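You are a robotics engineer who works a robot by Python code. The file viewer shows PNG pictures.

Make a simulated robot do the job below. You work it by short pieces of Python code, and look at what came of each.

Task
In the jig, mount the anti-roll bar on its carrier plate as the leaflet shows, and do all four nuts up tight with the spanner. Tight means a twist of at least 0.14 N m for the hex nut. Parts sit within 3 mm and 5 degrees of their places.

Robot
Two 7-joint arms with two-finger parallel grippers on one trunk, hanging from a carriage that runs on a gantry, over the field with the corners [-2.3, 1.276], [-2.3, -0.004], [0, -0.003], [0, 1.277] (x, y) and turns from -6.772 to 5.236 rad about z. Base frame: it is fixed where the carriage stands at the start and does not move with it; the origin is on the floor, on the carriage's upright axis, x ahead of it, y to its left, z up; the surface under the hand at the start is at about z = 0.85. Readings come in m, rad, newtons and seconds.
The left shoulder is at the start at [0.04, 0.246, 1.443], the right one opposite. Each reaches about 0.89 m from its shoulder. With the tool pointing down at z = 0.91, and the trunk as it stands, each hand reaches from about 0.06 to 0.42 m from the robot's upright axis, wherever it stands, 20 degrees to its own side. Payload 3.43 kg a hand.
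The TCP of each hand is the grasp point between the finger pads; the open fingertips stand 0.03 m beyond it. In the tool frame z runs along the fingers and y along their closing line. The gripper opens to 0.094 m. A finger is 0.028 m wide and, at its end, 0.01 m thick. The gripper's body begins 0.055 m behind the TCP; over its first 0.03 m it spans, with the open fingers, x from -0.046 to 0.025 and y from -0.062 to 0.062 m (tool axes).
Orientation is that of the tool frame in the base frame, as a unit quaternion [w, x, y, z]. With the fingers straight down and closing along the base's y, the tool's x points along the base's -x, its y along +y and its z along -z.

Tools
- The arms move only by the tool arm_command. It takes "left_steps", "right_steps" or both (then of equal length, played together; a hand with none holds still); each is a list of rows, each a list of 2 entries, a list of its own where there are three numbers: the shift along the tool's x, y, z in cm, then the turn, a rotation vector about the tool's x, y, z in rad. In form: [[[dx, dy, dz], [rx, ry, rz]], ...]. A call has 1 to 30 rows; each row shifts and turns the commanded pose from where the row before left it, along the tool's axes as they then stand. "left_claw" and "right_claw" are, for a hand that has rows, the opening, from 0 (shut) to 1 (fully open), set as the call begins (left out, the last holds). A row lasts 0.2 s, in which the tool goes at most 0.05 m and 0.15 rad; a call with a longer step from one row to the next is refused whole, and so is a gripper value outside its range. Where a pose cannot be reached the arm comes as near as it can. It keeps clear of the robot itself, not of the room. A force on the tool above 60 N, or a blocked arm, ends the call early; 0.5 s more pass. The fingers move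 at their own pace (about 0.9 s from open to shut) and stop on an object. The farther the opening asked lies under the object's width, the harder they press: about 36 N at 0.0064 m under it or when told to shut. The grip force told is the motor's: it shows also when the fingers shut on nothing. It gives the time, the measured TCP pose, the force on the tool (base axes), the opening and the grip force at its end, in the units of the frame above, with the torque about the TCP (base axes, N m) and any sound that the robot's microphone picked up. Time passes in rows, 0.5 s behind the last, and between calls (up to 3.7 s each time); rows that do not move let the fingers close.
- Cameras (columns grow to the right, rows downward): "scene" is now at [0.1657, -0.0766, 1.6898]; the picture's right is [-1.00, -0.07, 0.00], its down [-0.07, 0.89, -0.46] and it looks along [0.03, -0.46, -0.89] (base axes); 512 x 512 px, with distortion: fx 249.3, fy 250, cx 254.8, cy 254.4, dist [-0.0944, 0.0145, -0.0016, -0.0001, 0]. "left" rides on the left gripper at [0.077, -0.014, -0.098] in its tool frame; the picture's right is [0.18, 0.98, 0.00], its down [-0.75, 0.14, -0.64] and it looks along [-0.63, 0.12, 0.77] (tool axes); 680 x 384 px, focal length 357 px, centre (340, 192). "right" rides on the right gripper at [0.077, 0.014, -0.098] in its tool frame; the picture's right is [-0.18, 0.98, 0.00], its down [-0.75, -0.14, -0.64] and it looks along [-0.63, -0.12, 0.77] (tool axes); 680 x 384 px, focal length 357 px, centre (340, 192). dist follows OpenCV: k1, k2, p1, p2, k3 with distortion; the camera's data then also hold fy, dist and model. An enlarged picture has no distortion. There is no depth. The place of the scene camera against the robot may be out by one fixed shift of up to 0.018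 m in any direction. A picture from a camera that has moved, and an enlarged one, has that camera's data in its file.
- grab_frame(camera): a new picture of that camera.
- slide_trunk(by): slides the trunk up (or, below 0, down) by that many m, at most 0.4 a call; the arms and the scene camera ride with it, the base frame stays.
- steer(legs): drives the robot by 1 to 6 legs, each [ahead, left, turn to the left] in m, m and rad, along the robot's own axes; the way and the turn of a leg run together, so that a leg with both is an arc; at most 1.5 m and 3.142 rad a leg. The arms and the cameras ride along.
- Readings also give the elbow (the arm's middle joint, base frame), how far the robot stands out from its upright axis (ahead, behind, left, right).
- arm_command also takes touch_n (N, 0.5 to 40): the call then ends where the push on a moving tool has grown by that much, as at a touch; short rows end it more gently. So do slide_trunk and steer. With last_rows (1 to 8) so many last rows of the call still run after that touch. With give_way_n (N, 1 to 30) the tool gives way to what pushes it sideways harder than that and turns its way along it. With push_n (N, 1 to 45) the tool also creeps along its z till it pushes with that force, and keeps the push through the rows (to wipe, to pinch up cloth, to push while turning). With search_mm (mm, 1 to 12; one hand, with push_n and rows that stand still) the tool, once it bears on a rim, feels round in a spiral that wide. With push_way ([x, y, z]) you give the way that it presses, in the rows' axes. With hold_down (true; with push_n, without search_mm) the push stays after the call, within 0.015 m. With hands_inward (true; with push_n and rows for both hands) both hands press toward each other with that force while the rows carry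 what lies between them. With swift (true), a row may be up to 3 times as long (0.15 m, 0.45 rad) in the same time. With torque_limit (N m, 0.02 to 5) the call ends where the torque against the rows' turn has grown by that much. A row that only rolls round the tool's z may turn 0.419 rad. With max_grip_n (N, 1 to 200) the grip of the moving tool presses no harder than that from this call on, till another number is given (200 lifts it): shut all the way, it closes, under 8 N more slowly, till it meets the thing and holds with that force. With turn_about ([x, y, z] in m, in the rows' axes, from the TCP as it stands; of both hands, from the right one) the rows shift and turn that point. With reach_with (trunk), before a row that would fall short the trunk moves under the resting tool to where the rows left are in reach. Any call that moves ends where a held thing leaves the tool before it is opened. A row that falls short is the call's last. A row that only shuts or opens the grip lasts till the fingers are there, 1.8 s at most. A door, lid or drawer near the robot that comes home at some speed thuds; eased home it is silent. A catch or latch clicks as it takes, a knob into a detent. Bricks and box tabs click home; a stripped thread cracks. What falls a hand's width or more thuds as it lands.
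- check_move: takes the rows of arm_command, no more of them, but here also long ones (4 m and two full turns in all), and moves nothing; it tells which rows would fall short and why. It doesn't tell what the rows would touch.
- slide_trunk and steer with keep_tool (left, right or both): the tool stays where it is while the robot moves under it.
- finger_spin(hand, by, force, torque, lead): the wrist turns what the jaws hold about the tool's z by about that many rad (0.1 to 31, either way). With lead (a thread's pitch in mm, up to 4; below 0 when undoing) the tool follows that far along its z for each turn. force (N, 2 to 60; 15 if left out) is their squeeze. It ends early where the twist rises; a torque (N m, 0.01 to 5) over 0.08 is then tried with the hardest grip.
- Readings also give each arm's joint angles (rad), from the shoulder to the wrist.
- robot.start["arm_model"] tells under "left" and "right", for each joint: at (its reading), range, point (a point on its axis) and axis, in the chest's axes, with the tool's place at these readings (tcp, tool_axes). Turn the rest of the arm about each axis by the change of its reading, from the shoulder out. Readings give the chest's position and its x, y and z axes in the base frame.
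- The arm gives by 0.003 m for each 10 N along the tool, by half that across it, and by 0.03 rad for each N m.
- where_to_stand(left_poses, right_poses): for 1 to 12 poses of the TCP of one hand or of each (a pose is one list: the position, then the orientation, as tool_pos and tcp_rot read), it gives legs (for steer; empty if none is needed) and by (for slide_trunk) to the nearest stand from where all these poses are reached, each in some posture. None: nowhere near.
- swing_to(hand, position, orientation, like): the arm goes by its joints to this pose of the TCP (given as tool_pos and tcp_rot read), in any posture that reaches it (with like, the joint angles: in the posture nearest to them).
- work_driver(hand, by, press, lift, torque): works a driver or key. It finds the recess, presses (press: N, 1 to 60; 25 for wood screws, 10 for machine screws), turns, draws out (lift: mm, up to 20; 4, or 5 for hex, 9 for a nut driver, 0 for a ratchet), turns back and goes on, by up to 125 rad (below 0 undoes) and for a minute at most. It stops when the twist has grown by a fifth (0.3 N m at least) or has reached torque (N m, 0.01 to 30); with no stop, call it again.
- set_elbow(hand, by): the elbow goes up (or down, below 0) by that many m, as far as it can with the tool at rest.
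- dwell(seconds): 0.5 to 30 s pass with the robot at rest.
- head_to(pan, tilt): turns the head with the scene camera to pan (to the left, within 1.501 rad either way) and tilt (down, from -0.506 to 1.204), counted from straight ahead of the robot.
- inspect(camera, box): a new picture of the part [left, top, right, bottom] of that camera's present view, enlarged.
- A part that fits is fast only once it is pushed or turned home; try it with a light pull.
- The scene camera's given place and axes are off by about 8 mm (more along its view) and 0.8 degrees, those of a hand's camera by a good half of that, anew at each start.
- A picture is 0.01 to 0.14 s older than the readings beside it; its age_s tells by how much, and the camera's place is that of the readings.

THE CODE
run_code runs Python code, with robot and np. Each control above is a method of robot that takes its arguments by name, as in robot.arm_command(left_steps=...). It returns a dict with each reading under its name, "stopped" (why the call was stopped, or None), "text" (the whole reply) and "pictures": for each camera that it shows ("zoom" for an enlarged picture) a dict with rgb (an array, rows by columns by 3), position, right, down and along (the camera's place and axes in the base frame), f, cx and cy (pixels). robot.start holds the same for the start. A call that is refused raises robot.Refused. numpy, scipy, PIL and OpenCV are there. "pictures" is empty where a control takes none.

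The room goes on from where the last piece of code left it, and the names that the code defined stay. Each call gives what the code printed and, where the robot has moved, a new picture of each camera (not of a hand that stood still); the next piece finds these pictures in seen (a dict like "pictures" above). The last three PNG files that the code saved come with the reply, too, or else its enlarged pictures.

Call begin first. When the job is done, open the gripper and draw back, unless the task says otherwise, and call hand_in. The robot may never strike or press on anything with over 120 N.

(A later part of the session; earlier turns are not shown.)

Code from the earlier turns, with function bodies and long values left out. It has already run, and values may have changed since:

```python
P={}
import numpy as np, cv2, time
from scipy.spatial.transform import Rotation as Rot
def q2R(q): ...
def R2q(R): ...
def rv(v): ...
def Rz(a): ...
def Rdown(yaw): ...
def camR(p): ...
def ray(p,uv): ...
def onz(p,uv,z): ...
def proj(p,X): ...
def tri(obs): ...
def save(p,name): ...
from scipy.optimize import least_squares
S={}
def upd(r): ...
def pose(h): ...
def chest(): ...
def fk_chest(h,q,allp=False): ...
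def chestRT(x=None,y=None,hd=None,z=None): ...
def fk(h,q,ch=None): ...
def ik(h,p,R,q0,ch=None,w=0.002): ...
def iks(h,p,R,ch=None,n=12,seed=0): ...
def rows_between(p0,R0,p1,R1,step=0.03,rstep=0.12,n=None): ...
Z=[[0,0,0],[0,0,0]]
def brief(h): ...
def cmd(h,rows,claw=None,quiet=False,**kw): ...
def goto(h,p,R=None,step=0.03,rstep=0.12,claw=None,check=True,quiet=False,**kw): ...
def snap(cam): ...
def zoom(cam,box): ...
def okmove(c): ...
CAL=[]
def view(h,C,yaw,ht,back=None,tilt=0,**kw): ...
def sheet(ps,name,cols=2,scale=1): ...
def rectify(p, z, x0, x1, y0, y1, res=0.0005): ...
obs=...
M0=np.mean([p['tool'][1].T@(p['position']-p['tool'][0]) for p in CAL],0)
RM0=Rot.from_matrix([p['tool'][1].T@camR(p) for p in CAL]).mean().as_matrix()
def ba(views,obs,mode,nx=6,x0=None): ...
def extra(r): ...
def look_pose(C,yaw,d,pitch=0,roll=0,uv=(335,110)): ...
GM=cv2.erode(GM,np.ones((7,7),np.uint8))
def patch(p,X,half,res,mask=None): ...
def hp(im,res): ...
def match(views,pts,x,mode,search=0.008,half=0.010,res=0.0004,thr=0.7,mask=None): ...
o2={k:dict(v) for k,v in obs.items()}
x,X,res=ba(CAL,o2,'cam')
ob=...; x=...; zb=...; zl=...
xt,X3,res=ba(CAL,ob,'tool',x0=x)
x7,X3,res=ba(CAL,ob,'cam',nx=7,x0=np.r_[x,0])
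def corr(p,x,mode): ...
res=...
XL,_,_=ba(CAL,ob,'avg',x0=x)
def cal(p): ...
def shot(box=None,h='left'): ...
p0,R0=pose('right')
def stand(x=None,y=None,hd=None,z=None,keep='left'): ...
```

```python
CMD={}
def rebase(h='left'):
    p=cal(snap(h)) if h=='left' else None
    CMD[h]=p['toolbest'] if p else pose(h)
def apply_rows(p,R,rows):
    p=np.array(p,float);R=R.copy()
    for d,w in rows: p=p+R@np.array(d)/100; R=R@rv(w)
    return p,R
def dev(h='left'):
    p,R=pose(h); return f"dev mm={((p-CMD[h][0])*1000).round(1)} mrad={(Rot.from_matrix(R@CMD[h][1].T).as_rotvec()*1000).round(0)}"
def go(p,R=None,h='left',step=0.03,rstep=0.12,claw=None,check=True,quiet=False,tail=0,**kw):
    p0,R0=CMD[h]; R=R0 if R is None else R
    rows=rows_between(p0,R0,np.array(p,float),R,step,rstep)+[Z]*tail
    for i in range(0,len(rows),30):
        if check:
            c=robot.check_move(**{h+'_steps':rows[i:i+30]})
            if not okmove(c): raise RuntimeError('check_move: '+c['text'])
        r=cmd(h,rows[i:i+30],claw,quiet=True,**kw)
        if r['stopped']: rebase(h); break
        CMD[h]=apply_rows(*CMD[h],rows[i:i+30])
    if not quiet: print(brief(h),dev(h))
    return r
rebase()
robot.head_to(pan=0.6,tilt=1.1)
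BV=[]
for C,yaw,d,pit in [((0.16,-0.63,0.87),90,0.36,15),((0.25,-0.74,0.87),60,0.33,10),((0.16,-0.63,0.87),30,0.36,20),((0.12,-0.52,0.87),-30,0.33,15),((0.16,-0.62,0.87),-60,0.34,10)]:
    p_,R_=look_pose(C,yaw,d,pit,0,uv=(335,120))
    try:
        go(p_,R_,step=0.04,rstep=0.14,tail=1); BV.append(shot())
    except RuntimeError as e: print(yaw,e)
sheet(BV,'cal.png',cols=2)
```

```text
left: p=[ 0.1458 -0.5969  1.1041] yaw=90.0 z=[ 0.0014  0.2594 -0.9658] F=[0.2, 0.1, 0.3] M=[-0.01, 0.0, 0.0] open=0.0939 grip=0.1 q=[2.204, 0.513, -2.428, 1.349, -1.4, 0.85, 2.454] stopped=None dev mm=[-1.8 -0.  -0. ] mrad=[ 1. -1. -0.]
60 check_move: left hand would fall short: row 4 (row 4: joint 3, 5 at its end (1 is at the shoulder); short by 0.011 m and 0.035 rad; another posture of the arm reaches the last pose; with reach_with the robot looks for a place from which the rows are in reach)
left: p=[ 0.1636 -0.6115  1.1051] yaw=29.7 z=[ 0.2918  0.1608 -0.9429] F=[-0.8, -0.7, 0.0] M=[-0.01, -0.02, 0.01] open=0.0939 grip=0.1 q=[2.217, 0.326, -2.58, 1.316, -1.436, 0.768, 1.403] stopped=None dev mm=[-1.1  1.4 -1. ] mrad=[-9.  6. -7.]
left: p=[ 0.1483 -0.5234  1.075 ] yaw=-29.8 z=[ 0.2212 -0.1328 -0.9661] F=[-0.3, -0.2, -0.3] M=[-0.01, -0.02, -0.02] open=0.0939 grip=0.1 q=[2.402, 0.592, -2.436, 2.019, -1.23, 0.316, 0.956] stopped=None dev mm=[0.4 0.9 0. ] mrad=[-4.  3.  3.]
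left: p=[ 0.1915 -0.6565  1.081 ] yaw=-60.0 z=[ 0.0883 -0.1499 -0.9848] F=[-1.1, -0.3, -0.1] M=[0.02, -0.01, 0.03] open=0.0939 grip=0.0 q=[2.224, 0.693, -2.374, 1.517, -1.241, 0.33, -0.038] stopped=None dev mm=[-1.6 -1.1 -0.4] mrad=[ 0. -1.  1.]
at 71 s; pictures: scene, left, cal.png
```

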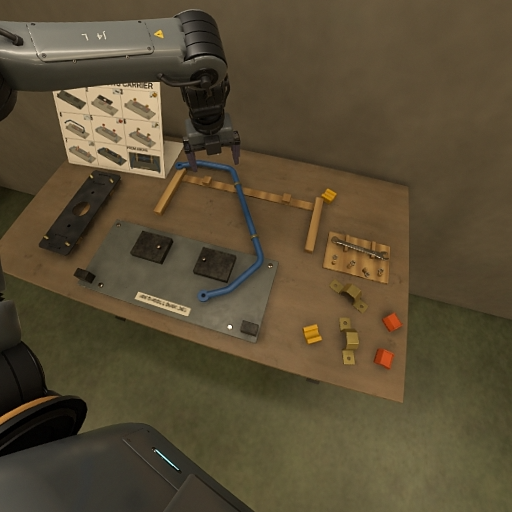

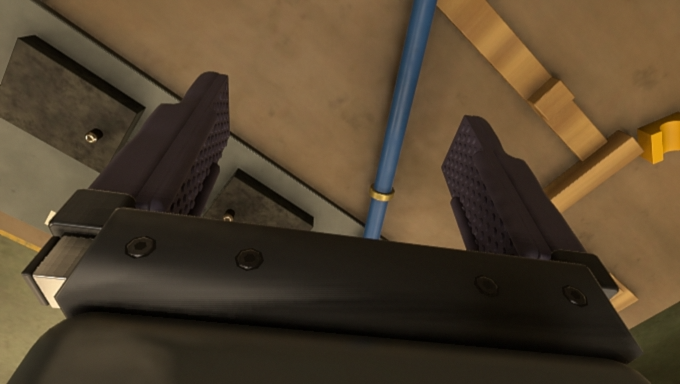

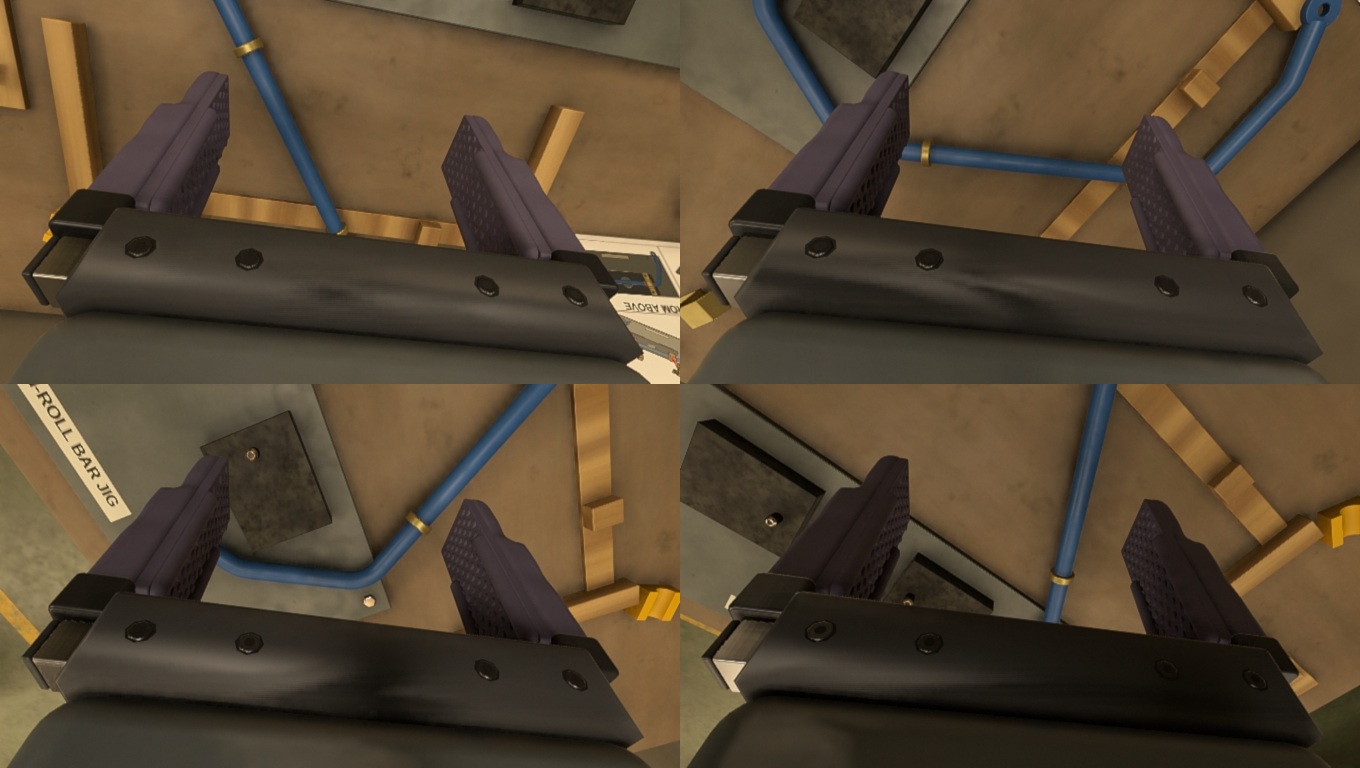

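```python
CC=[cal(p) for p in CAL]
c1,e=tri([(BV[0],(248,47)),(BV[1],(247,153)),(BV[2],(418,137)),(BV[3],(381,194)),(CC[4],(592,172)),(CC[12],(608,153))]); print('collar1',c1,np.round(e,4))
c2,e=tri([(BV[0],(343,233)),(CC[3],(590,195))]); print('collar2',c2,np.round(e,4))
e1,e=tri([(CC[3],(253,179)),(CC[4],(345,225)),(CC[5],(424,167)),(CC[6],(514,82)),(CC[9],(498,74)),(CC[13],(262,209)),(CC[15],(193,15))]); print('eye1',e1,np.round(e,4))
e2,e=tri([(BV[1],(642,9)),(CC[2],(607,255)),(CC[14],(581,208))]); print('eye2',e2,np.round(e,4))
def bluemask(p):
    hsv=cv2.cvtColor(p['rgb'],cv2.COLOR_RGB2HSV); return ((hsv[...,0]>98)&(hsv[...,0]<118)&(hsv[...,1]>70)&(hsv[...,2]>30)).astype(np.uint8)
from scipy import ndimage as ndi
def ridge(p):
    m=cv2.resize(bluemask(p)*255,None,fx=3,fy=3,interpolation=cv2.INTER_LINEAR)>127
    m=ndi.binary_opening(m,iterations=3)
    D=ndi.distance_transform_edt(m); L=ndi.gaussian_laplace(D,1.5); mx=ndi.maximum_filter(D,9)
    v,u=np.nonzero((D>10)&(D>=mx-0.6)&(L<-0.35)); uu=(u-1)/3; vv=(v-1)/3
    DG=ndi.distance_transform_edt(np.pad(GM>0,1))[1:-1,1:-1]
    k=DG[np.clip(vv.round().astype(int),0,383),np.clip(uu.round().astype(int),0,679)]>D[v,u]/3+6
    return np.c_[uu,vv,D[v,u]/3][k][::4]
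def barpoly(v):
    a,bx,by,ex,ey=v[6:11]; L=np.array([[-ex,ey,0],[-bx,by,0],[-a,0,0],[a,0,0],[bx,by,0],[ex,ey,0]])
    return L@rv(v[3:6]).T+v[:3]
VW=CC+BV; RG=[ridge(p) for p in VW]
def segd(uv,Q):
    d=[]
    for a,b in zip(Q[:-1],Q[1:]):
        t=np.clip((uv-a)@(b-a)/((b-a)@(b-a)),0,1); d.append(np.linalg.norm(uv-a-t[:,None]*(b-a),axis=1))
    return np.min(d,0)
def f(v):
    Lp=barpoly(v); out=[]
    for p,g in zip(VW,RG):
        if len(g)==0: continue
        pts=np.vstack([np.linspace(a,b,3)[:-1] for a,b in zip(Lp[:-1],Lp[1:])]+[Lp[-1:]])
        ok=((pts-p['position'])@p['along'])>0.03
        out.append(segd(g[:,:2],proj(p,pts[ok])) if ok.sum()>1 else np.zeros(len(g)))
    out+= [(Lp[0]-e1+[0,0,0.003])*3000,(Lp[-1]-e2+[0,0,0.003])*1000]
    return np.concatenate(out)
m=(c1+c2)/2; ang=np.arctan2(*(c2-c1)[[1,0]])
s=least_squares(f,np.r_[m,0,0,ang,0.16,0.235,0.10,0.24,0.16],loss='cauchy',f_scale=1.0,x_scale=0.002); BAR=s.x
print(BAR,np.median(np.abs(s.fun))); print(barpoly(BAR)); Rb=rv(BAR[3:6]); print(Rb)
print('collars local',Rb.T@(c1-BAR[:3]),Rb.T@(c2-BAR[:3]))
for p,g in zip(BV,RG[-4:]):
    print('radius',np.median([w/p['f']*((onz(p,(u,v),BAR[2])-p['position'])@p['along']) for u,v,w in g]))
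print('rack small block R',tri([(BV[2],(604,116)),(BV[3],(549,95)),(BV[2],(604,116))]))
print('table z / strips', tri([(BV[0],(552,110)),(CC[2],(531,133))]))
```

```text
collar1 [ 0.0684 -0.5839  0.8701] [0.0004 0.0006 0.0021 0.003  0.0006 0.0018]
collar2 [ 0.187  -0.7608  0.8796] [0.0015 0.0015]
eye1 [ 0.1455 -0.373   0.8815] [0.0016 0.0006 0.0005 0.0007 0.0006 0.001  0.0012]
eye2 [ 0.4096 -0.7905  0.876 ] [0.0013 0.0014 0.0003]
[ 0.125  -0.6787  0.8631  0.0721  0.0079 -1.0301  0.1891  0.2471  0.1045  0.2437  0.1893] 1.1124323496426303
[[ 0.1617 -0.373   0.8837]
 [ 0.0873 -0.4136  0.879 ]
 [ 0.0276 -0.5168  0.8708]
 [ 0.2223 -0.8406  0.8555]
 [ 0.3417 -0.8367  0.859 ]
 [ 0.4126 -0.7903  0.8639]]
[[ 0.5149  0.8568 -0.0274]
 [-0.8563  0.5126 -0.0637]
 [-0.0406  0.0562  0.9976]]
collars local [-0.1106  0.0006  0.0024] [0.1016 0.012  0.0199]
radius 0.00847822075252435
radius 0.005089682926116111
radius 0.008427739937237584
radius 0.004388386844857941
rack small block R (array([ 0.0254, -0.7576,  0.8717]), [0.002583696905192546, 0.005167393810385053, 0.002583696905192546])
table z / strips (array([ 0.3889, -0.5944,  0.8485]), [0.0003089026057002489, 0.00030890260570041843])
at 71 s; pictures: none, as the robot has not moved
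```

```python
def bluemask(p):
    a=p['rgb'].astype(int); m=((a[...,2]-a[...,0]>8)&(a[...,2]-a[...,1]>2)).astype(np.uint8)
    m=cv2.morphologyEx(m,cv2.MORPH_CLOSE,np.ones((3,3),np.uint8))
    if p['rgb'].shape[:2]==(384,680) and abs(p['f']-356.6)<1: m=m*(GM>0)
    return m.astype(np.uint8)
RG=[ridge(p) for p in VW]
s=least_squares(f,np.r_[m,0,0,ang,0.17,0.235,0.11,0.245,0.17],loss='soft_l1',f_scale=1.0,x_scale=0.002)
s=least_squares(f,s.x,loss='cauchy',f_scale=1.0,x_scale=0.002); BAR=s.x
print(BAR,np.median(np.abs(s.fun))); print(barpoly(BAR)); Rb=rv(BAR[3:6]); print(Rb)
print('collars local',Rb.T@(c1-BAR[:3]),Rb.T@(c2-BAR[:3]))
def draw(p,lines=(),pts=(),col=(255,0,0),r=2,im=None):
    im=np.ascontiguousarray(p['rgb'].copy()) if im is None else im
    for L in lines:
        L=np.array(L,float); L=np.vstack([np.linspace(a,b,4)[:-1] for a,b in zip(L[:-1],L[1:])]+[L[-1:]])
        L=L[((L-p['position'])@p['along'])>0.02]
        if len(L)>1: cv2.polylines(im,[np.clip(proj(p,L)*16,-1e6,1e6).round().astype(np.int32)],False,col,1,cv2.LINE_AA,4)
    for X in pts:
        u=proj(p,X)[0]; cv2.circle(im,tuple(int(a) for a in (u*16).round()),r*16,col,1,cv2.LINE_AA,4)
    return im
ims=[]
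for i in (3,12,17,18,19,20):
    im=draw(VW[i],[barpoly(BAR)])
    for u,v,w in RG[i]: im[int(v),int(u)]=(0,255,0)
    ims.append(im)
sheet(ims,'cal.png')
for p,g in zip(BV,RG[-4:]):
    print('radius',np.median([w/p['f']*((onz(p,(u,v),BAR[2])-p['position'])@p['along']) for u,v,w in g]))
```

```text
[ 0.1245 -0.6743  0.8704  0.0553 -0.0265 -1.0148  0.1847  0.2438  0.1091  0.2433  0.1892] 0.4394130635798882
[[ 0.1565 -0.368   0.8824]
 [ 0.0883 -0.4098  0.8777]
 [ 0.027  -0.5174  0.8711]
 [ 0.2219 -0.8313  0.8697]
 [ 0.3456 -0.824   0.8759]
 [ 0.4133 -0.7814  0.8806]]
[[ 0.5277  0.8481 -0.0479]
 [-0.8495  0.5266 -0.0339]
 [-0.0036  0.0586  0.9983]]
collars local [-0.1064  0.0001 -0.0007] [0.1065 0.008  0.0091]
radius 0.00875949692507535
radius 0.009340362271112932
radius 0.008889079416656351
radius 0.008690657391141228
at 71 s; pictures: cal.png
```

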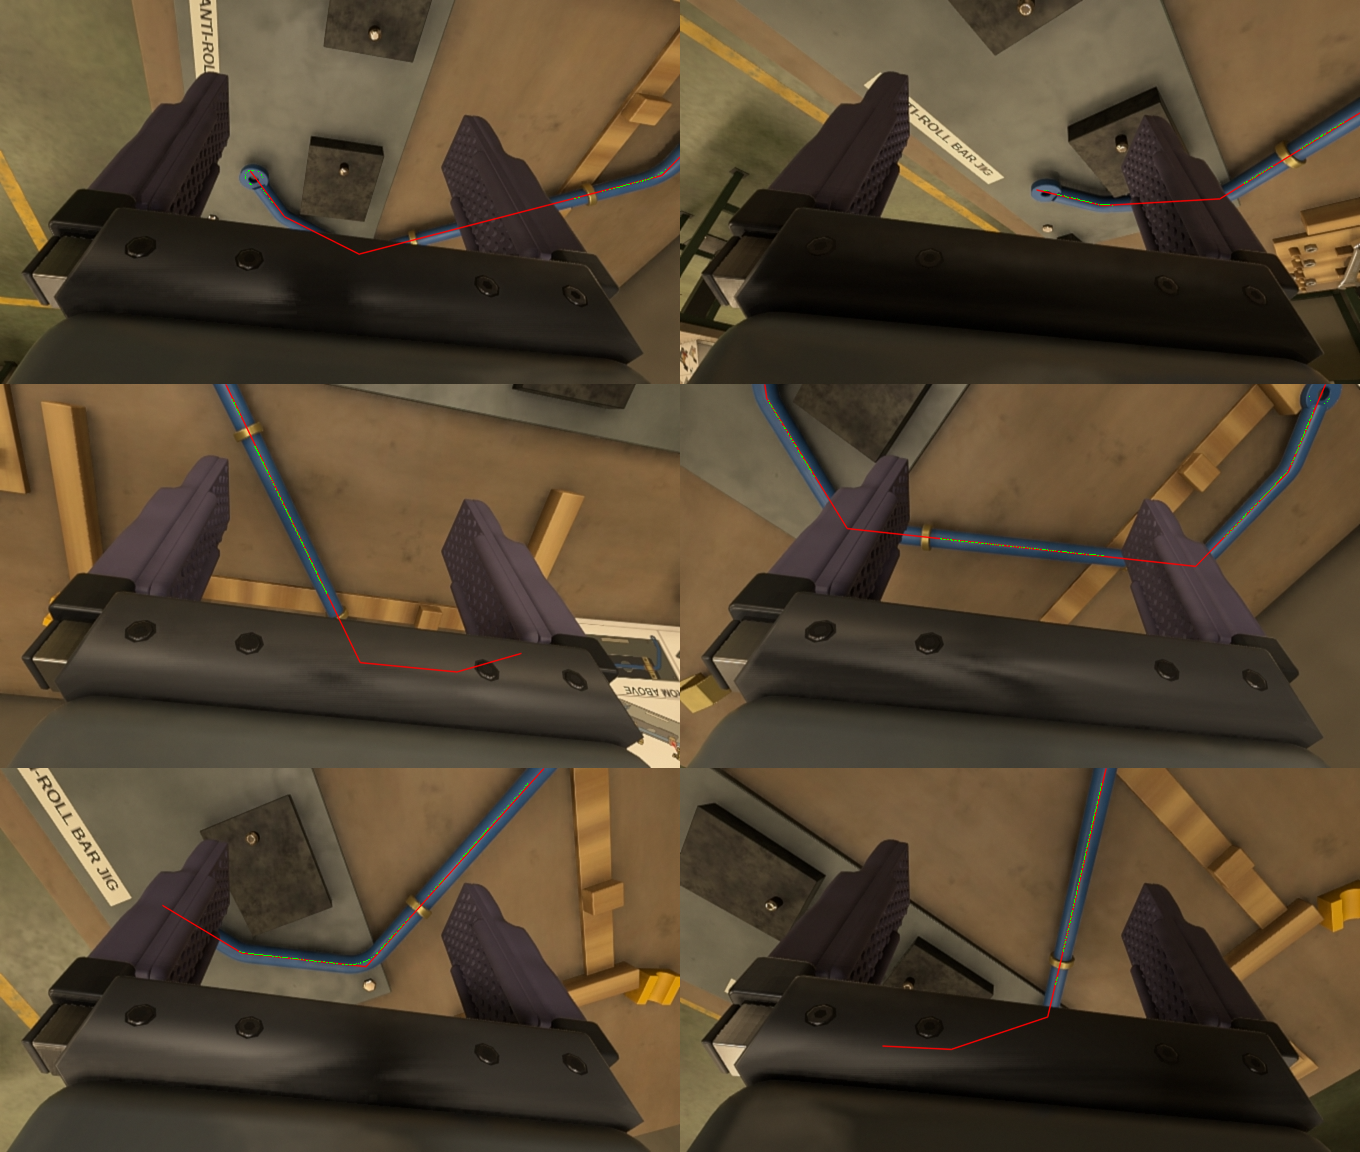

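```python
bx=Rb[:,0]; byaw=np.arctan2(bx[1],bx[0]); print(np.degrees(byaw))
mid=BAR[:3].copy()
go([mid[0],mid[1],0.95],Rdown(byaw),claw=0.55,tail=2)
p=shot(); save(draw(p,[barpoly(BAR)]),'z0.png')
r=upd(robot.dwell(seconds=1)); print(brief('left'))
```

```text
-58.15269708663302
left: p=[ 0.1241 -0.6746  0.9495] yaw=-58.2 z=[-0.001  -0.0017 -1.    ] F=[-0.2, 0.5, 0.0] M=[0.0, 0.05, 0.01] open=0.0515 grip=0.0 q=[1.815, 0.538, -2.215, 1.183, -1.159, 0.384, -0.052] stopped=None dev mm=[-0.4 -0.3 -0.5] mrad=[-2.  1. -0.]
left: p=[ 0.1244 -0.6747  0.9498] yaw=-58.2 z=[-0.001  -0.0017 -1.    ] F=[0.7, -0.2, -0.7] M=[-0.04, 0.03, -0.01] open=0.0515 grip=0.2 q=[1.815, 0.538, -2.215, 1.183, -1.159, 0.384, -0.052] stopped=None
at 74 s; pictures: scene, left, z0.png
```

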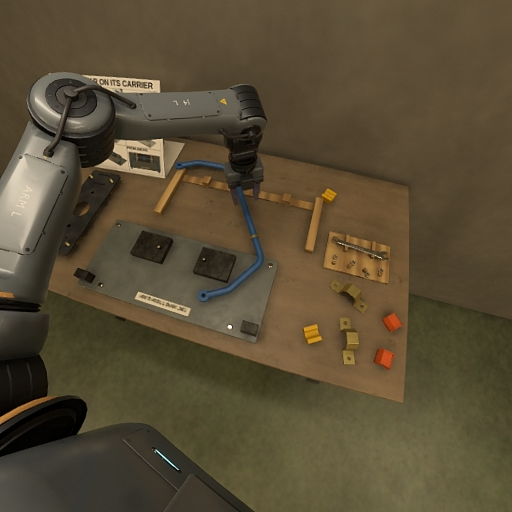

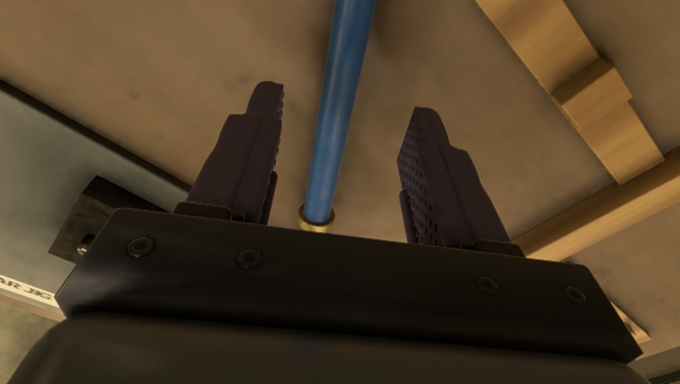

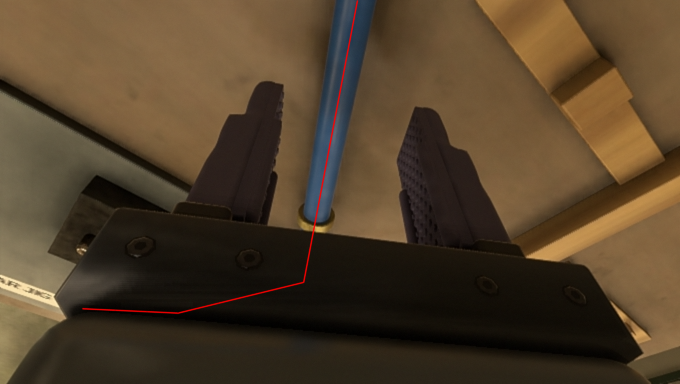

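```python
go([mid[0],mid[1],0.893],step=0.01,touch_n=6)
r=go([mid[0],mid[1],0.874],step=0.001,touch_n=4); print(r['text'])
```

```text
left: p=[ 0.1253 -0.6729  0.8928] yaw=-58.2 z=[-0.001  -0.0017 -1.    ] F=[-0.5, 0.1, 0.3] M=[-0.02, -0.04, 0.0] open=0.0515 grip=0.1 q=[1.684, 0.525, -2.178, 1.114, -1.105, 0.323, -0.077] stopped=None dev mm=[ 0.8  1.4 -0.2] mrad=[-2.  1. -0.]
   note: stopped in row 16 (left hand): the force on the tool changed by as much as was asked; the commanded pose now lies on the row's line, as far along as the tool got
left: p=[ 0.1233 -0.6742  0.8804] yaw=-58.2 z=[-0.001  -0.0017 -1.    ] F=[0.5, 0.3, -0.1] M=[0.02, 0.02, 0.05] open=0.0517 grip=0.2 q=[1.656, 0.515, -2.178, 1.089, -1.087, 0.319, -0.08] stopped=stopped in row 16 (left hand): the force on the tool changed by as much as was asked; the commanded pose now lies on the row's line, as far along as the tool got dev mm=[-0.8  0.3 -0.2] mrad=[-1. -0.  1.]
time: 80.3
left_tool_pos: [0.1233, -0.6742, 0.8804]
left_tcp_rot: [0.001, 0.874, -0.486, 0.0]
left_ft_force: [0.5, 0.3, -0.1]
left_moment: [0.02, 0.02, 0.05]
left_opening: 0.0517
left_grip_force: 0.2
left_joint angles: [1.656, 0.515, -2.178, 1.089, -1.087, 0.319, -0.08]
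left_elbow: [0.2706, -0.4465, 1.2606]
right_tool_pos: [-0.5863, 0.1301, 1.089]
right_tcp_rot: [0.0, 0.806, 0.593, 0.0]
right_ft_force: [-0.3, -0.4, 0.9]
right_moment: [-0.01, 0.02, -0.02]
right_opening: 0.0939
right_grip_force: 0.1
right_joint angles: [2.199, 0.449, 1.276, 2.224, 1.203, 0.429, 1.874]
right_elbow: [-0.4811, -0.1355, 1.4296]
left joints allow a turn about the tool's z of: [3.142, -3.316]
trunk travel left (down, up): [-0.404, 0.377]
robot x, y, heading: [0.0017, -0.0005, -1.872]
stands out: [0.668, 0.094, 0.472, 0.66]
chest position: [0.0008, -0.0002, 1.2497]
chest axes: [[-0.2977, -0.9547, 0.0], [0.9547, -0.2977, 0.0], [0.0, 0.0, 1.0]]
head pan, tilt: [0.6, 1.098]
stopped in row 16 (left hand): the force on the tool changed by as much as was asked; the commanded pose now lies on the row's line, as far along as the tool got
at 80 s; pictures: scene, left
```

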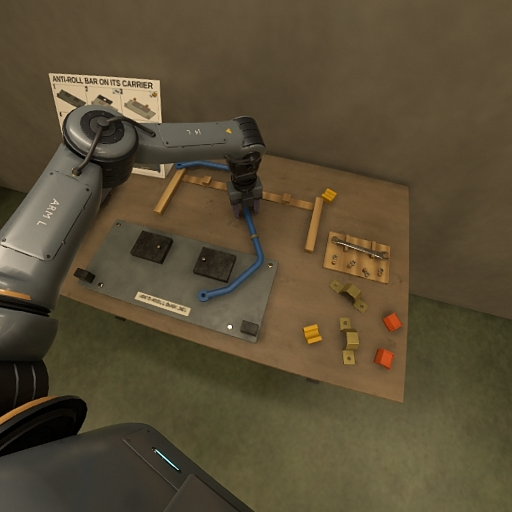

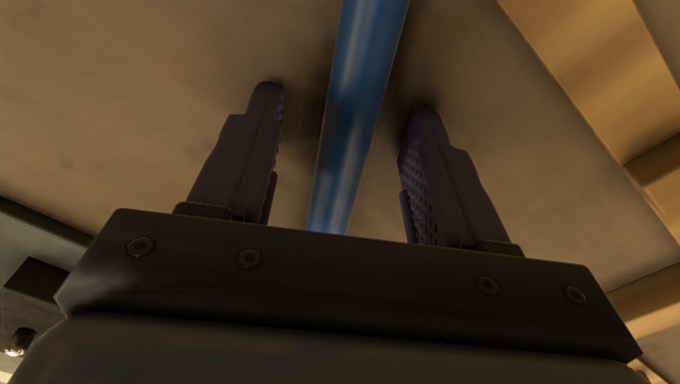

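```python
go([mid[0],mid[1],0.883],step=0.002,quiet=True)
cmd('left',[Z]*6,claw=0)
P['bar0']=shot(); P['bar0s']=snap('scene')
go([mid[0],mid[1],0.895],step=0.002,tail=4)
r=upd(robot.dwell(seconds=1.5)); print(brief('left'))
P['bar1s']=snap('scene')
save(zoom('scene',[160,140,300,320]),'z0.png')
```

```text
left: p=[ 0.1245 -0.675   0.8821] yaw=-58.2 z=[-0.001  -0.0017 -1.    ] F=[1.1, 0.9, 0.3] M=[0.01, 0.02, 0.01] open=0.0184 grip=36.0 q=[1.66, 0.517, -2.178, 1.093, -1.091, 0.319, -0.082] stopped=None
left: p=[ 0.1243 -0.6747  0.8903] yaw=-58.3 z=[-0.0002 -0.0045 -1.    ] F=[1.6, -0.4, -13.5] M=[-0.17, 0.02, -0.02] open=0.0184 grip=35.8 q=[1.676, 0.525, -2.173, 1.11, -1.103, 0.314, -0.08] stopped=None dev mm=[-0.2 -0.4 -4.7] mrad=[-3. -1. -1.]
left: p=[ 0.1243 -0.6747  0.8902] yaw=-58.3 z=[-0.0002 -0.0045 -1.    ] F=[1.7, 0.3, -13.7] M=[-0.14, 0.0, -0.04] open=0.0184 grip=36.6 q=[1.676, 0.525, -2.173, 1.11, -1.103, 0.314, -0.08] stopped=None
at 87 s; pictures: scene, left, z0.png
```

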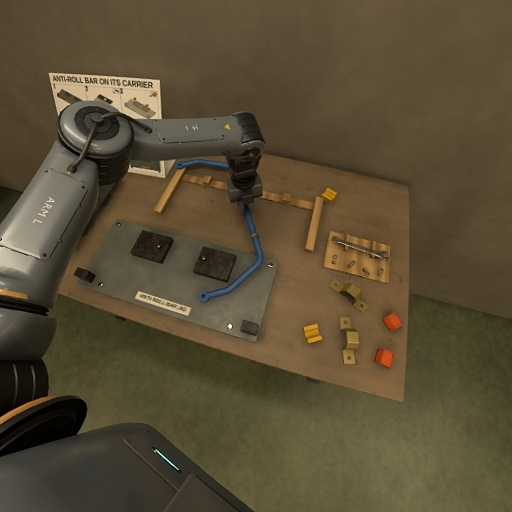

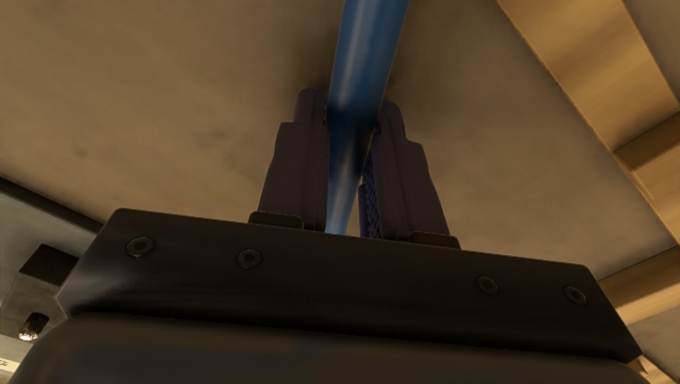

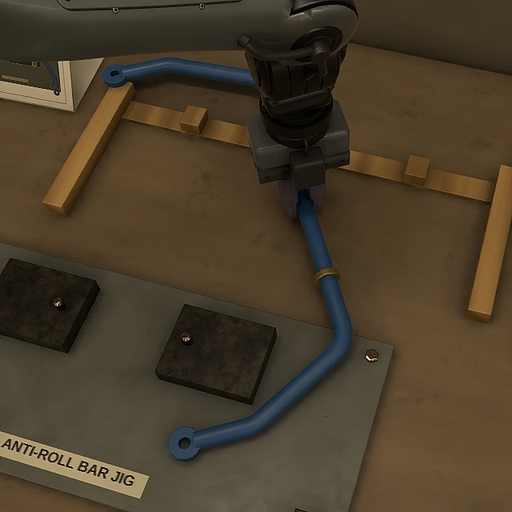

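```python
def ft(h='left',t=1.0):
    upd(robot.dwell(seconds=t)); return np.array(S[h+'_ft_force']),np.array(S[h+'_moment'])
for z in (0.901,0.907):
    go([mid[0],mid[1],z],step=0.002)
    F,M=ft(t=2); print(F,M,M@bx)
save(zoom('scene',[160,140,300,320]),'z0.png')
```

```text
left: p=[ 0.1242 -0.6749  0.8997] yaw=-58.1 z=[-0.001  -0.0017 -1.    ] F=[-0.8, 1.0, -12.1] M=[0.1, -0.05, -0.06] open=0.0185 grip=35.9 q=[1.693, 0.529, -2.168, 1.114, -1.122, 0.323, -0.082] stopped=None dev mm=[-0.3 -0.6 -1.3] mrad=[-1. -0.  2.]
[ -1.    0.8 -12.1] [-0.04  0.04  0.07] -0.055334370925258544
left: p=[ 0.125  -0.6759  0.9054] yaw=-58.0 z=[ 0.001   0.0017 -1.    ] F=[0.1, 0.8, -13.5] M=[-0.18, 0.0, 0.09] open=0.0184 grip=35.5 q=[1.702, 0.524, -2.168, 1.107, -1.134, 0.332, -0.086] stopped=None dev mm=[ 0.5 -1.6 -1.6] mrad=[ 3. -2.  3.]
[ -0.1  -0.2 -13.4] [-0.14  0.05  0.07] -0.11659428134378963
at 93 s; pictures: scene, left, z0.png
```

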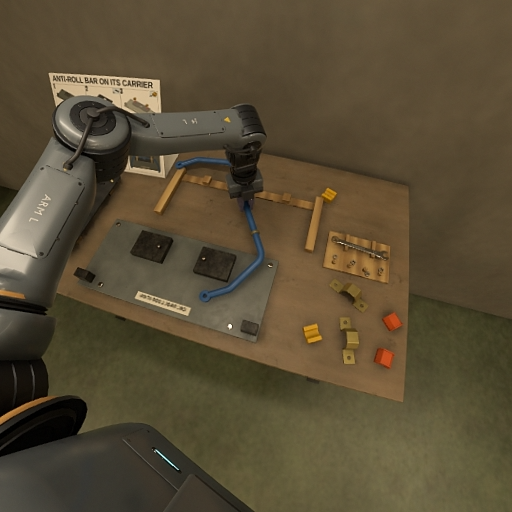

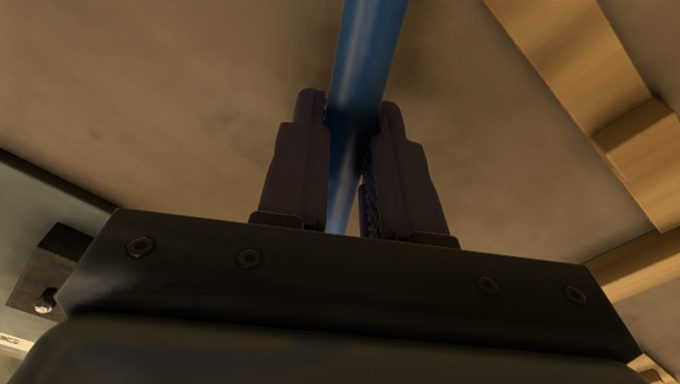

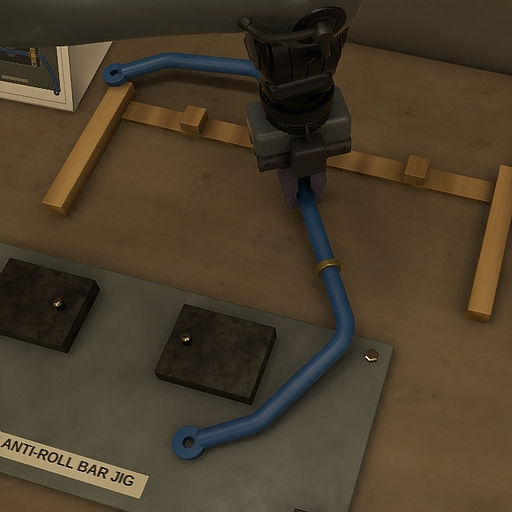

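```python
for z in (0.899,0.891):
    go([mid[0],mid[1],z],step=0.002,quiet=True)
    F,M=ft(t=1.5); print(z,F,M,M@bx, pose('left')[0])
go([mid[0],mid[1],0.885],step=0.001,quiet=True); F,M=ft(); print(F,M,pose('left')[0])
def barpt(B,xl,yl): return B[:3]+rv(B[3:6])@np.array([xl,yl,0])
def armgrip(B,side,yl=0.05,flip=False,t_rod=0,t_close=0,depth=0.012):
    a,bx_,by_=B[6:9]; xl=side*(a+(bx_-a)*yl/by_); P_=barpt(B,xl,yl)
    d=rv(B[3:6])@np.array([side*(bx_-a),by_,0]); yaw=np.arctan2(d[1],d[0])+(np.pi if flip else 0)
    R=Rdown(yaw)@rv([np.radians(t_rod),0,0])@rv([0,np.radians(t_close),0])
    return P_-R[:,2]*(0.03-depth),R
def P7(p,R): return list(map(float,p))+R2q(R)
for tr in (0,15,25):
  for tc in (0,20):
    pl,Rl=armgrip(BAR,1,t_rod=-tr); pr,Rr=armgrip(BAR,-1,t_rod=0,flip=True,t_close=0)
    Rr=rv(np.radians(tc)*np.array([-0.6,-0.8,0]))@Rr
    print(tr,tc,pl,Rl[:,2],pr,Rr[:,2])
    try: print('   ',robot.where_to_stand(left_poses=[P7(pl,Rl)],right_poses=[P7(pr,Rr)])['text'])
    except Exception as e: print(e)
```

```text
0.899 [ -0.9  -1.  -11.2] [ 0.11 -0.07 -0.02] 0.11757503310923179 [ 0.124  -0.6743  0.8976]
0.891 [ -0.8   1.3 -11.1] [ 0.06 -0.07  0.02] 0.09104940195484479 [ 0.1233 -0.6751  0.8906]
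[-1.5  1.  -3.3] [ 0.2  -0.11  0.03] [ 0.1241 -0.6743  0.8863]
0 0 [ 0.2786 -0.8279  0.8906] [ 0.  0. -1.] [ 0.0551 -0.4681  0.8921] [ 0.  0. -1.]
    legs: None
by: None
0 20 [ 0.2786 -0.8279  0.8906] [ 0.  0. -1.] [ 0.0551 -0.4681  0.8921] [ 0.2736 -0.2052 -0.9397]
    legs: None
by: None
15 0 [ 0.2783 -0.8233  0.89  ] [ 0.0152 -0.2584 -0.9659] [ 0.0551 -0.4681  0.8921] [ 0.  0. -1.]
    legs: None
by: None
15 20 [ 0.2783 -0.8233  0.89  ] [ 0.0152 -0.2584 -0.9659] [ 0.0551 -0.4681  0.8921] [ 0.2736 -0.2052 -0.9397]
    legs: [[0.0, 0.0, -0.262]]
by: -0.2
25 0 [ 0.2782 -0.8203  0.8889] [ 0.0248 -0.4219 -0.9063] [ 0.0551 -0.4681  0.8921] [ 0.  0. -1.]
    legs: None
by: None
25 20 [ 0.2782 -0.8203  0.8889] [ 0.0248 -0.4219 -0.9063] [ 0.0551 -0.4681  0.8921] [ 0.2736 -0.2052 -0.9397]
    legs: [[0.0, 0.0, -0.262]]
by: -0.2
at 101 s; pictures: scene, left
```

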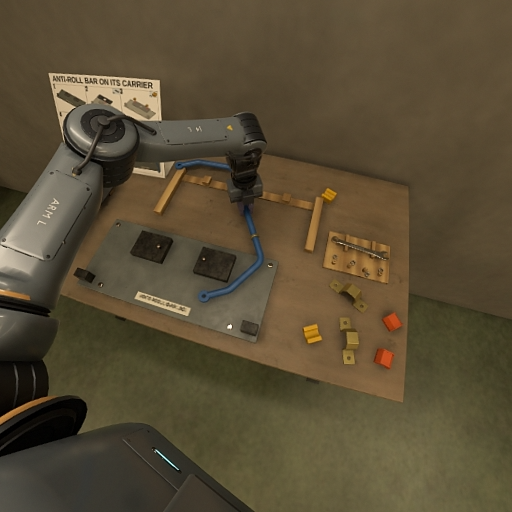

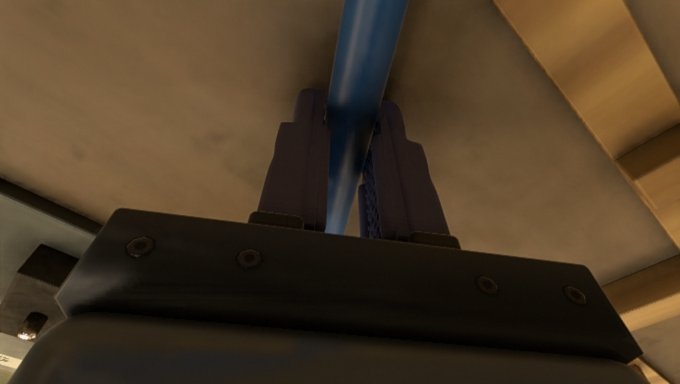

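```python
z=zoom('scene',[160,145,225,200]); save(z,'z0.png')
save(cv2.resize(BV[1]['rgb'][0:130,520:680],None,fx=5,fy=5,interpolation=cv2.INTER_CUBIC),'z1.png')
save(np.hstack([cv2.resize(CC[2]['rgb'][100:290,500:680],None,fx=4,fy=4,interpolation=cv2.INTER_CUBIC),cv2.resize(CC[14]['rgb'][80:270,490:670],None,fx=4,fy=4,interpolation=cv2.INTER_CUBIC)]),'z2.png')
```

```text
at 101 s; pictures: z0.png, z1.png, z2.png
```

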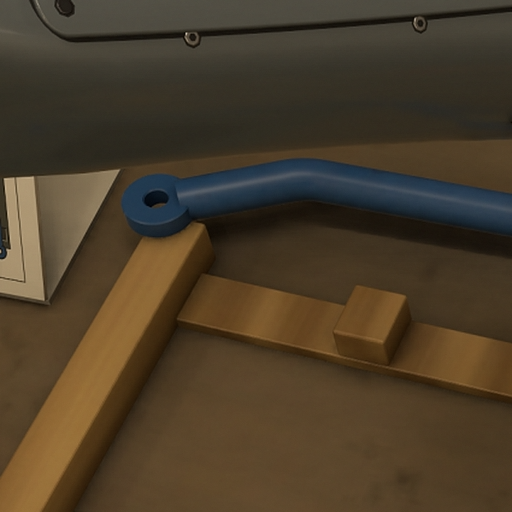

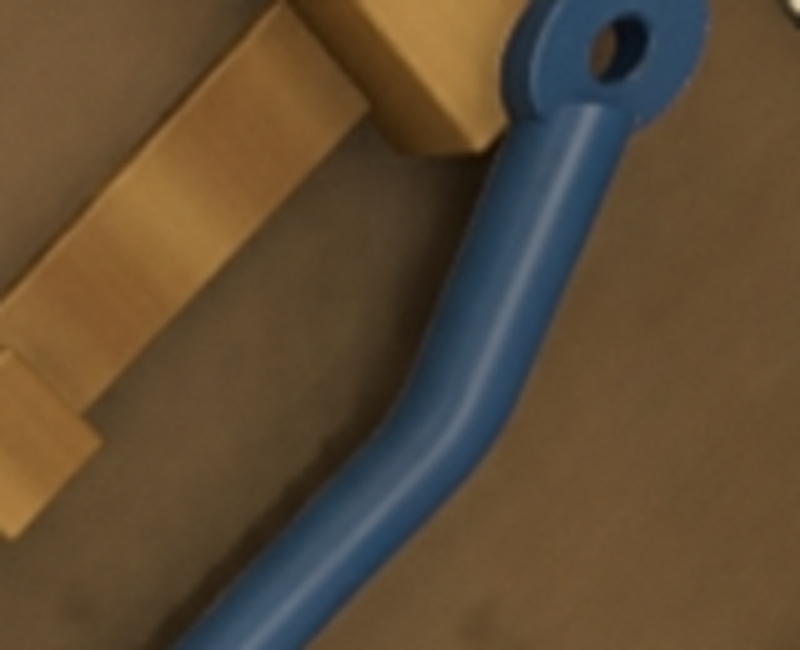

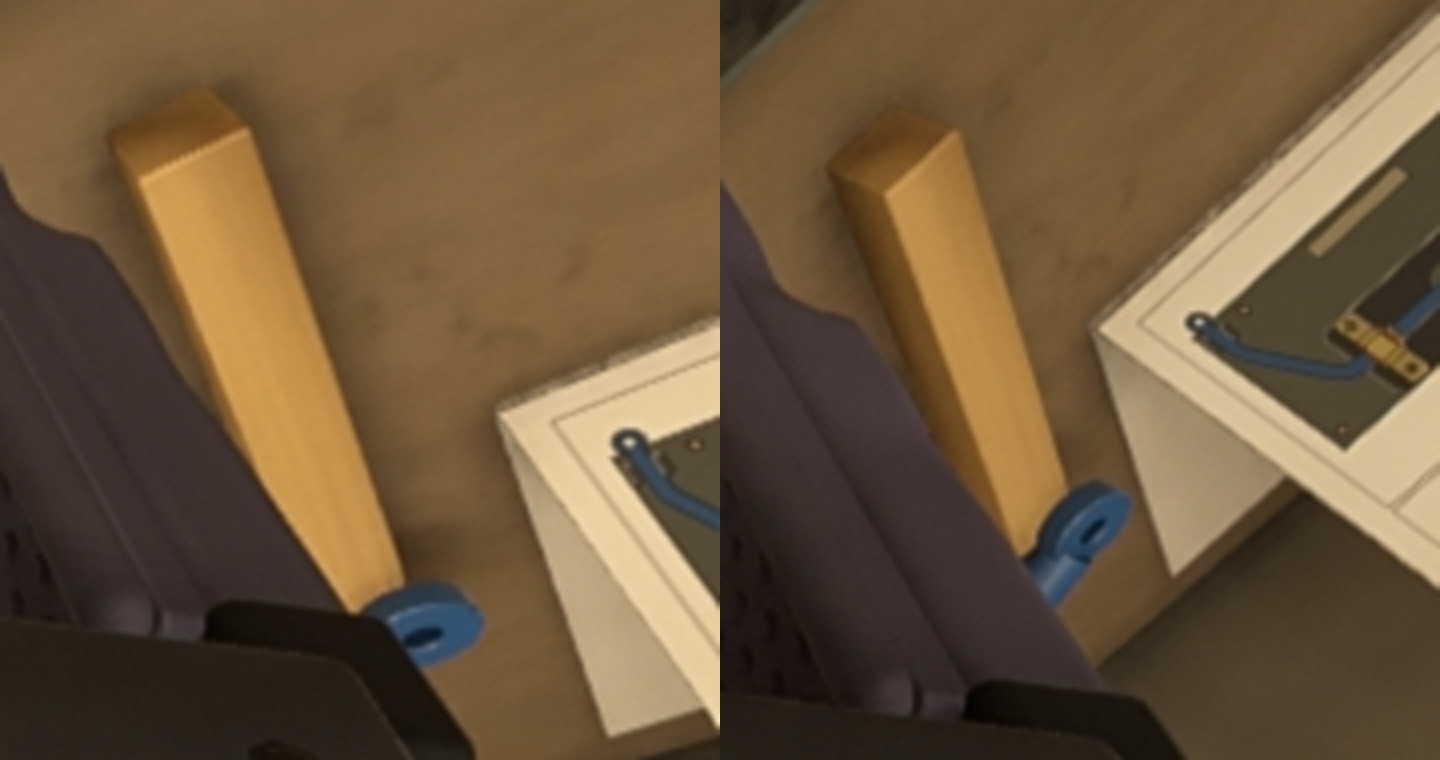

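```python
go([mid[0],mid[1],0.8835],step=0.001,quiet=True); print(ft())
cmd('left',[Z]*5,claw=0.5)
go([mid[0],mid[1],1.0],step=0.02)
qL=np.array([1.7,0.52,-2.17,1.1,-1.1,0.33,-0.08])
qRs=[np.array([1.8,0.0,2.2,1.3,1.1,0.3,0]),np.array([0.6,-0.3,-0.6,1.2,0.2,-1.6,0])]
for hd in (-100,-108,-116):
  for zt in (1.12,1.2,1.28):
    ch=chestRT(0,0,np.radians(hd),zt); s=f'{hd} {zt} L:'
    for tr in (15,25):
        pl,Rl=armgrip(BAR,1,t_rod=-tr); q,e,er,mg=ik('left',pl,Rl,qL,ch); s+=f' [{tr}: e={e:.3f} mg={mg:.2f} q4={q[3]:.2f}]'
    s+='  R:'
    for tc in (-25,0,25):
        best=None
        for flip in (False,True):
            pr,Rr=armgrip(BAR,-1,flip=flip,t_close=-tc if flip else tc)
            for q0 in qRs:
                q,e,er,mg=ik('right',pr,Rr,q0,ch); sc=mg-20*e-er*5
                if best is None or sc>best[0]: best=(sc,e,mg,flip,q,fk('right',q,ch)[2][3])
        s+=f' [{tc}: e={best[1]:.3f} mg={best[2]:.2f} f={int(best[3])} q1={best[4][0]:.1f} elz={best[5][2]:.2f}]'
    print(s)
```

```text
(array([ 0.5,  1.3, -3.4]), array([ 0.21, -0.13, -0.03]))
left: p=[ 0.1234 -0.6739  0.8877] yaw=-58.0 z=[-0.0019 -0.0035 -1.    ] F=[0.0, 0.2, 0.1] M=[-0.01, 0.01, 0.01] open=0.0465 grip=0.1 q=[1.665, 0.525, -2.162, 1.103, -1.105, 0.307, -0.084] stopped=None
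left: p=[ 0.1236 -0.6749  0.9988] yaw=-58.0 z=[-0.0029 -0.0052 -1.    ] F=[0.1, -0.1, -0.6] M=[0.02, 0.04, 0.01] open=0.0465 grip=0.0 q=[1.857, 0.562, -2.114, 1.178, -1.297, 0.367, -0.108] stopped=None dev mm=[-0.9 -0.6 -1.2] mrad=[-4.  2.  3.]
-100 1.12 L: [15: e=0.013 mg=0.00 q4=0.30] [25: e=0.000 mg=0.42 q4=0.45]  R: [-25: e=0.021 mg=0.00 f=0 q1=0.7 elz=0.88] [0: e=0.043 mg=0.00 f=0 q1=0.6 elz=0.88] [25: e=0.078 mg=0.00 f=1 q1=0.5 elz=0.87]
-100 1.2 L: [15: e=0.015 mg=0.00 q4=0.26] [25: e=0.000 mg=0.36 q4=0.39]  R: [-25: e=0.000 mg=0.06 f=1 q1=0.6 elz=0.94] [0: e=0.008 mg=0.00 f=0 q1=0.5 elz=0.94] [25: e=0.049 mg=0.00 f=1 q1=0.5 elz=0.94]
-100 1.28 L: [15: e=0.025 mg=0.00 q4=0.22] [25: e=0.001 mg=0.00 q4=0.24]  R: [-25: e=0.000 mg=0.24 f=0 q1=0.6 elz=1.01] [0: e=0.000 mg=0.06 f=0 q1=0.5 elz=1.01] [25: e=0.030 mg=0.00 f=1 q1=0.5 elz=1.02]
-108 1.12 L: [15: e=0.000 mg=0.11 q4=0.43] [25: e=0.000 mg=0.33 q4=0.81]  R: [-25: e=0.008 mg=0.00 f=0 q1=0.7 elz=0.90] [0: e=0.038 mg=0.00 f=1 q1=0.6 elz=0.88] [25: e=0.084 mg=0.00 f=1 q1=0.5 elz=0.86]
-108 1.2 L: [15: e=0.000 mg=0.12 q4=0.39] [25: e=0.000 mg=0.42 q4=0.73]  R: [-25: e=0.000 mg=0.09 f=0 q1=0.7 elz=0.96] [0: e=0.016 mg=0.00 f=1 q1=0.6 elz=0.96] [25: e=0.065 mg=0.00 f=1 q1=0.4 elz=0.94]
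-108 1.28 L: [15: e=0.003 mg=0.00 q4=0.22] [25: e=0.000 mg=0.68 q4=0.71]  R: [-25: e=0.000 mg=0.12 f=0 q1=0.6 elz=1.02] [0: e=0.017 mg=0.00 f=1 q1=0.5 elz=1.02] [25: e=0.062 mg=0.00 f=1 q1=0.4 elz=1.01]
-116 1.12 L: [15: e=0.000 mg=0.23 q4=0.67] [25: e=0.000 mg=0.31 q4=1.03]  R: [-25: e=0.020 mg=0.00 f=1 q1=0.8 elz=0.91] [0: e=0.057 mg=0.00 f=1 q1=0.6 elz=0.88] [25: e=0.104 mg=0.00 f=1 q1=0.4 elz=0.85]
-116 1.2 L: [15: e=0.000 mg=0.32 q4=0.61] [25: e=0.000 mg=0.42 q4=0.98]  R: [-25: e=0.007 mg=0.00 f=1 q1=0.6 elz=0.96] [0: e=0.050 mg=0.00 f=1 q1=0.6 elz=0.95] [25: e=0.091 mg=0.00 f=1 q1=0.4 elz=0.93]
-116 1.28 L: [15: e=0.000 mg=0.41 q4=0.44] [25: e=0.000 mg=0.54 q4=0.84]  R: [-25: e=0.000 mg=0.00 f=0 q1=0.6 elz=1.03] [0: e=0.045 mg=0.00 f=1 q1=0.4 elz=1.01] [25: e=0.094 mg=0.00 f=1 q1=0.4 elz=1.01]
at 107 s; pictures: scene, left
```

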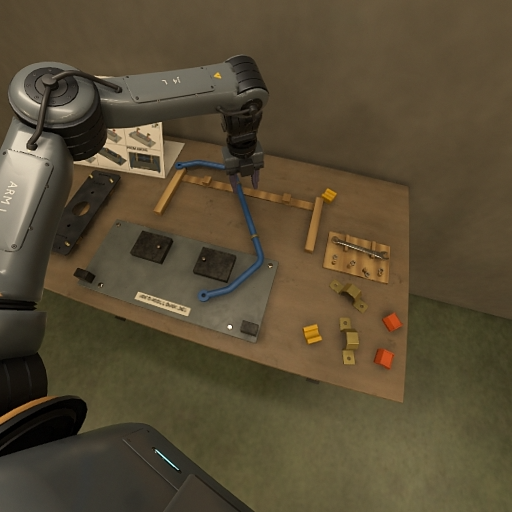

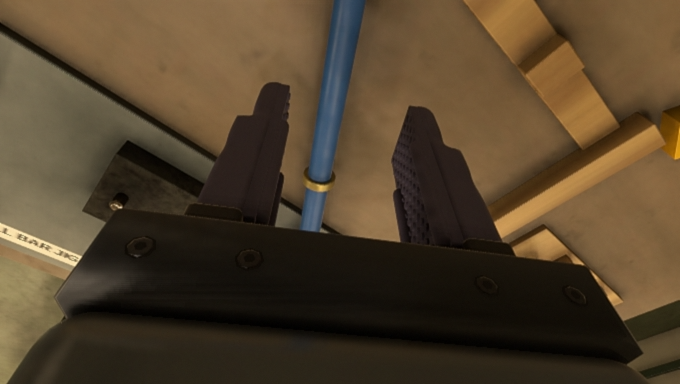

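```python
BV2=[]
cmd('left',[Z],claw=1,quiet=True)
for C,yaw,d,pit,rol in [((0.0,-0.70,0.87),0,0.30,15,0),((0.03,-0.70,0.87),70,0.30,5,0),((0.30,-0.74,0.87),-180,0.31,0,0),((0.30,-0.76,0.87),-130,0.30,-5,0),((0.06,-0.48,0.87),-150,0.28,10,0)]:
    p_,R_=look_pose(C,yaw,d,pit,rol,uv=(335,120))
    try:
        p0,R0=CMD['left']
        if yaw==-180: go([0.15,-0.66,1.05],Rdown(np.radians(-60)),step=0.04,rstep=0.14,quiet=True)
        go(p_,R_,step=0.04,rstep=0.14,tail=1); BV2.append(shot())
    except RuntimeError as e: print(yaw,e)
sheet(BV2,'cal.png',cols=2)
```

```text
0 check_move: left hand would fall short: row 8 (row 8: joint 3, 5 at its end (1 is at the shoulder); short by 0.006 m and 0.052 rad; another posture of the arm reaches the last pose; with reach_with the robot looks for a place from which the rows are in reach)
left: p=[ 0.0401 -0.6517  1.0392] yaw=70.4 z=[ 0.0267  0.08   -0.9964] F=[0.2, -0.2, -1.2] M=[-0.01, 0.04, 0.03] open=0.0933 grip=0.1 q=[1.929, 0.314, -2.201, 1.075, -1.351, 0.593, 2.222] stopped=None dev mm=[ 0.6 -1.1 -0.6] mrad=[-2.  2.  8.]
left: p=[ 0.2298 -0.7472  1.0438] yaw=-179.8 z=[-0.004  0.002 -1.   ] F=[0.0, 0.0, -0.3] M=[-0.01, -0.02, 0.02] open=0.0933 grip=0.1 q=[1.902, 0.417, -2.581, 0.696, -1.196, 0.857, -2.546] stopped=None dev mm=[-1.2  1.5  0.2] mrad=[2. 4. 4.]
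-130 check_move: left hand would fall short: row 1, 2, 3, 4, 5, 6, 7 (row 1: joint 3 at its end (1 is at the shoulder); short by 0.005 m and 0.052 rad; no clear posture reaches the last pose from here; it does with the tool turned by [-0.524, -0.052, -0.035] rad about the base axes; with reach_with the robot looks for a place from which the rows are in reach)
left: p=[ 0.0369 -0.5012  1.0246] yaw=-149.4 z=[-0.1512 -0.0889 -0.9845] F=[0.1, 0.4, 0.0] M=[-0.02, 0.04, -0.02] open=0.0933 grip=0.0 q=[1.965, 0.759, -1.958, 2.019, -1.194, 0.124, -1.054] stopped=None dev mm=[-1.7 -1.4  0. ] mrad=[-0.  2. 11.]
at 121 s; pictures: scene, left, cal.png
```

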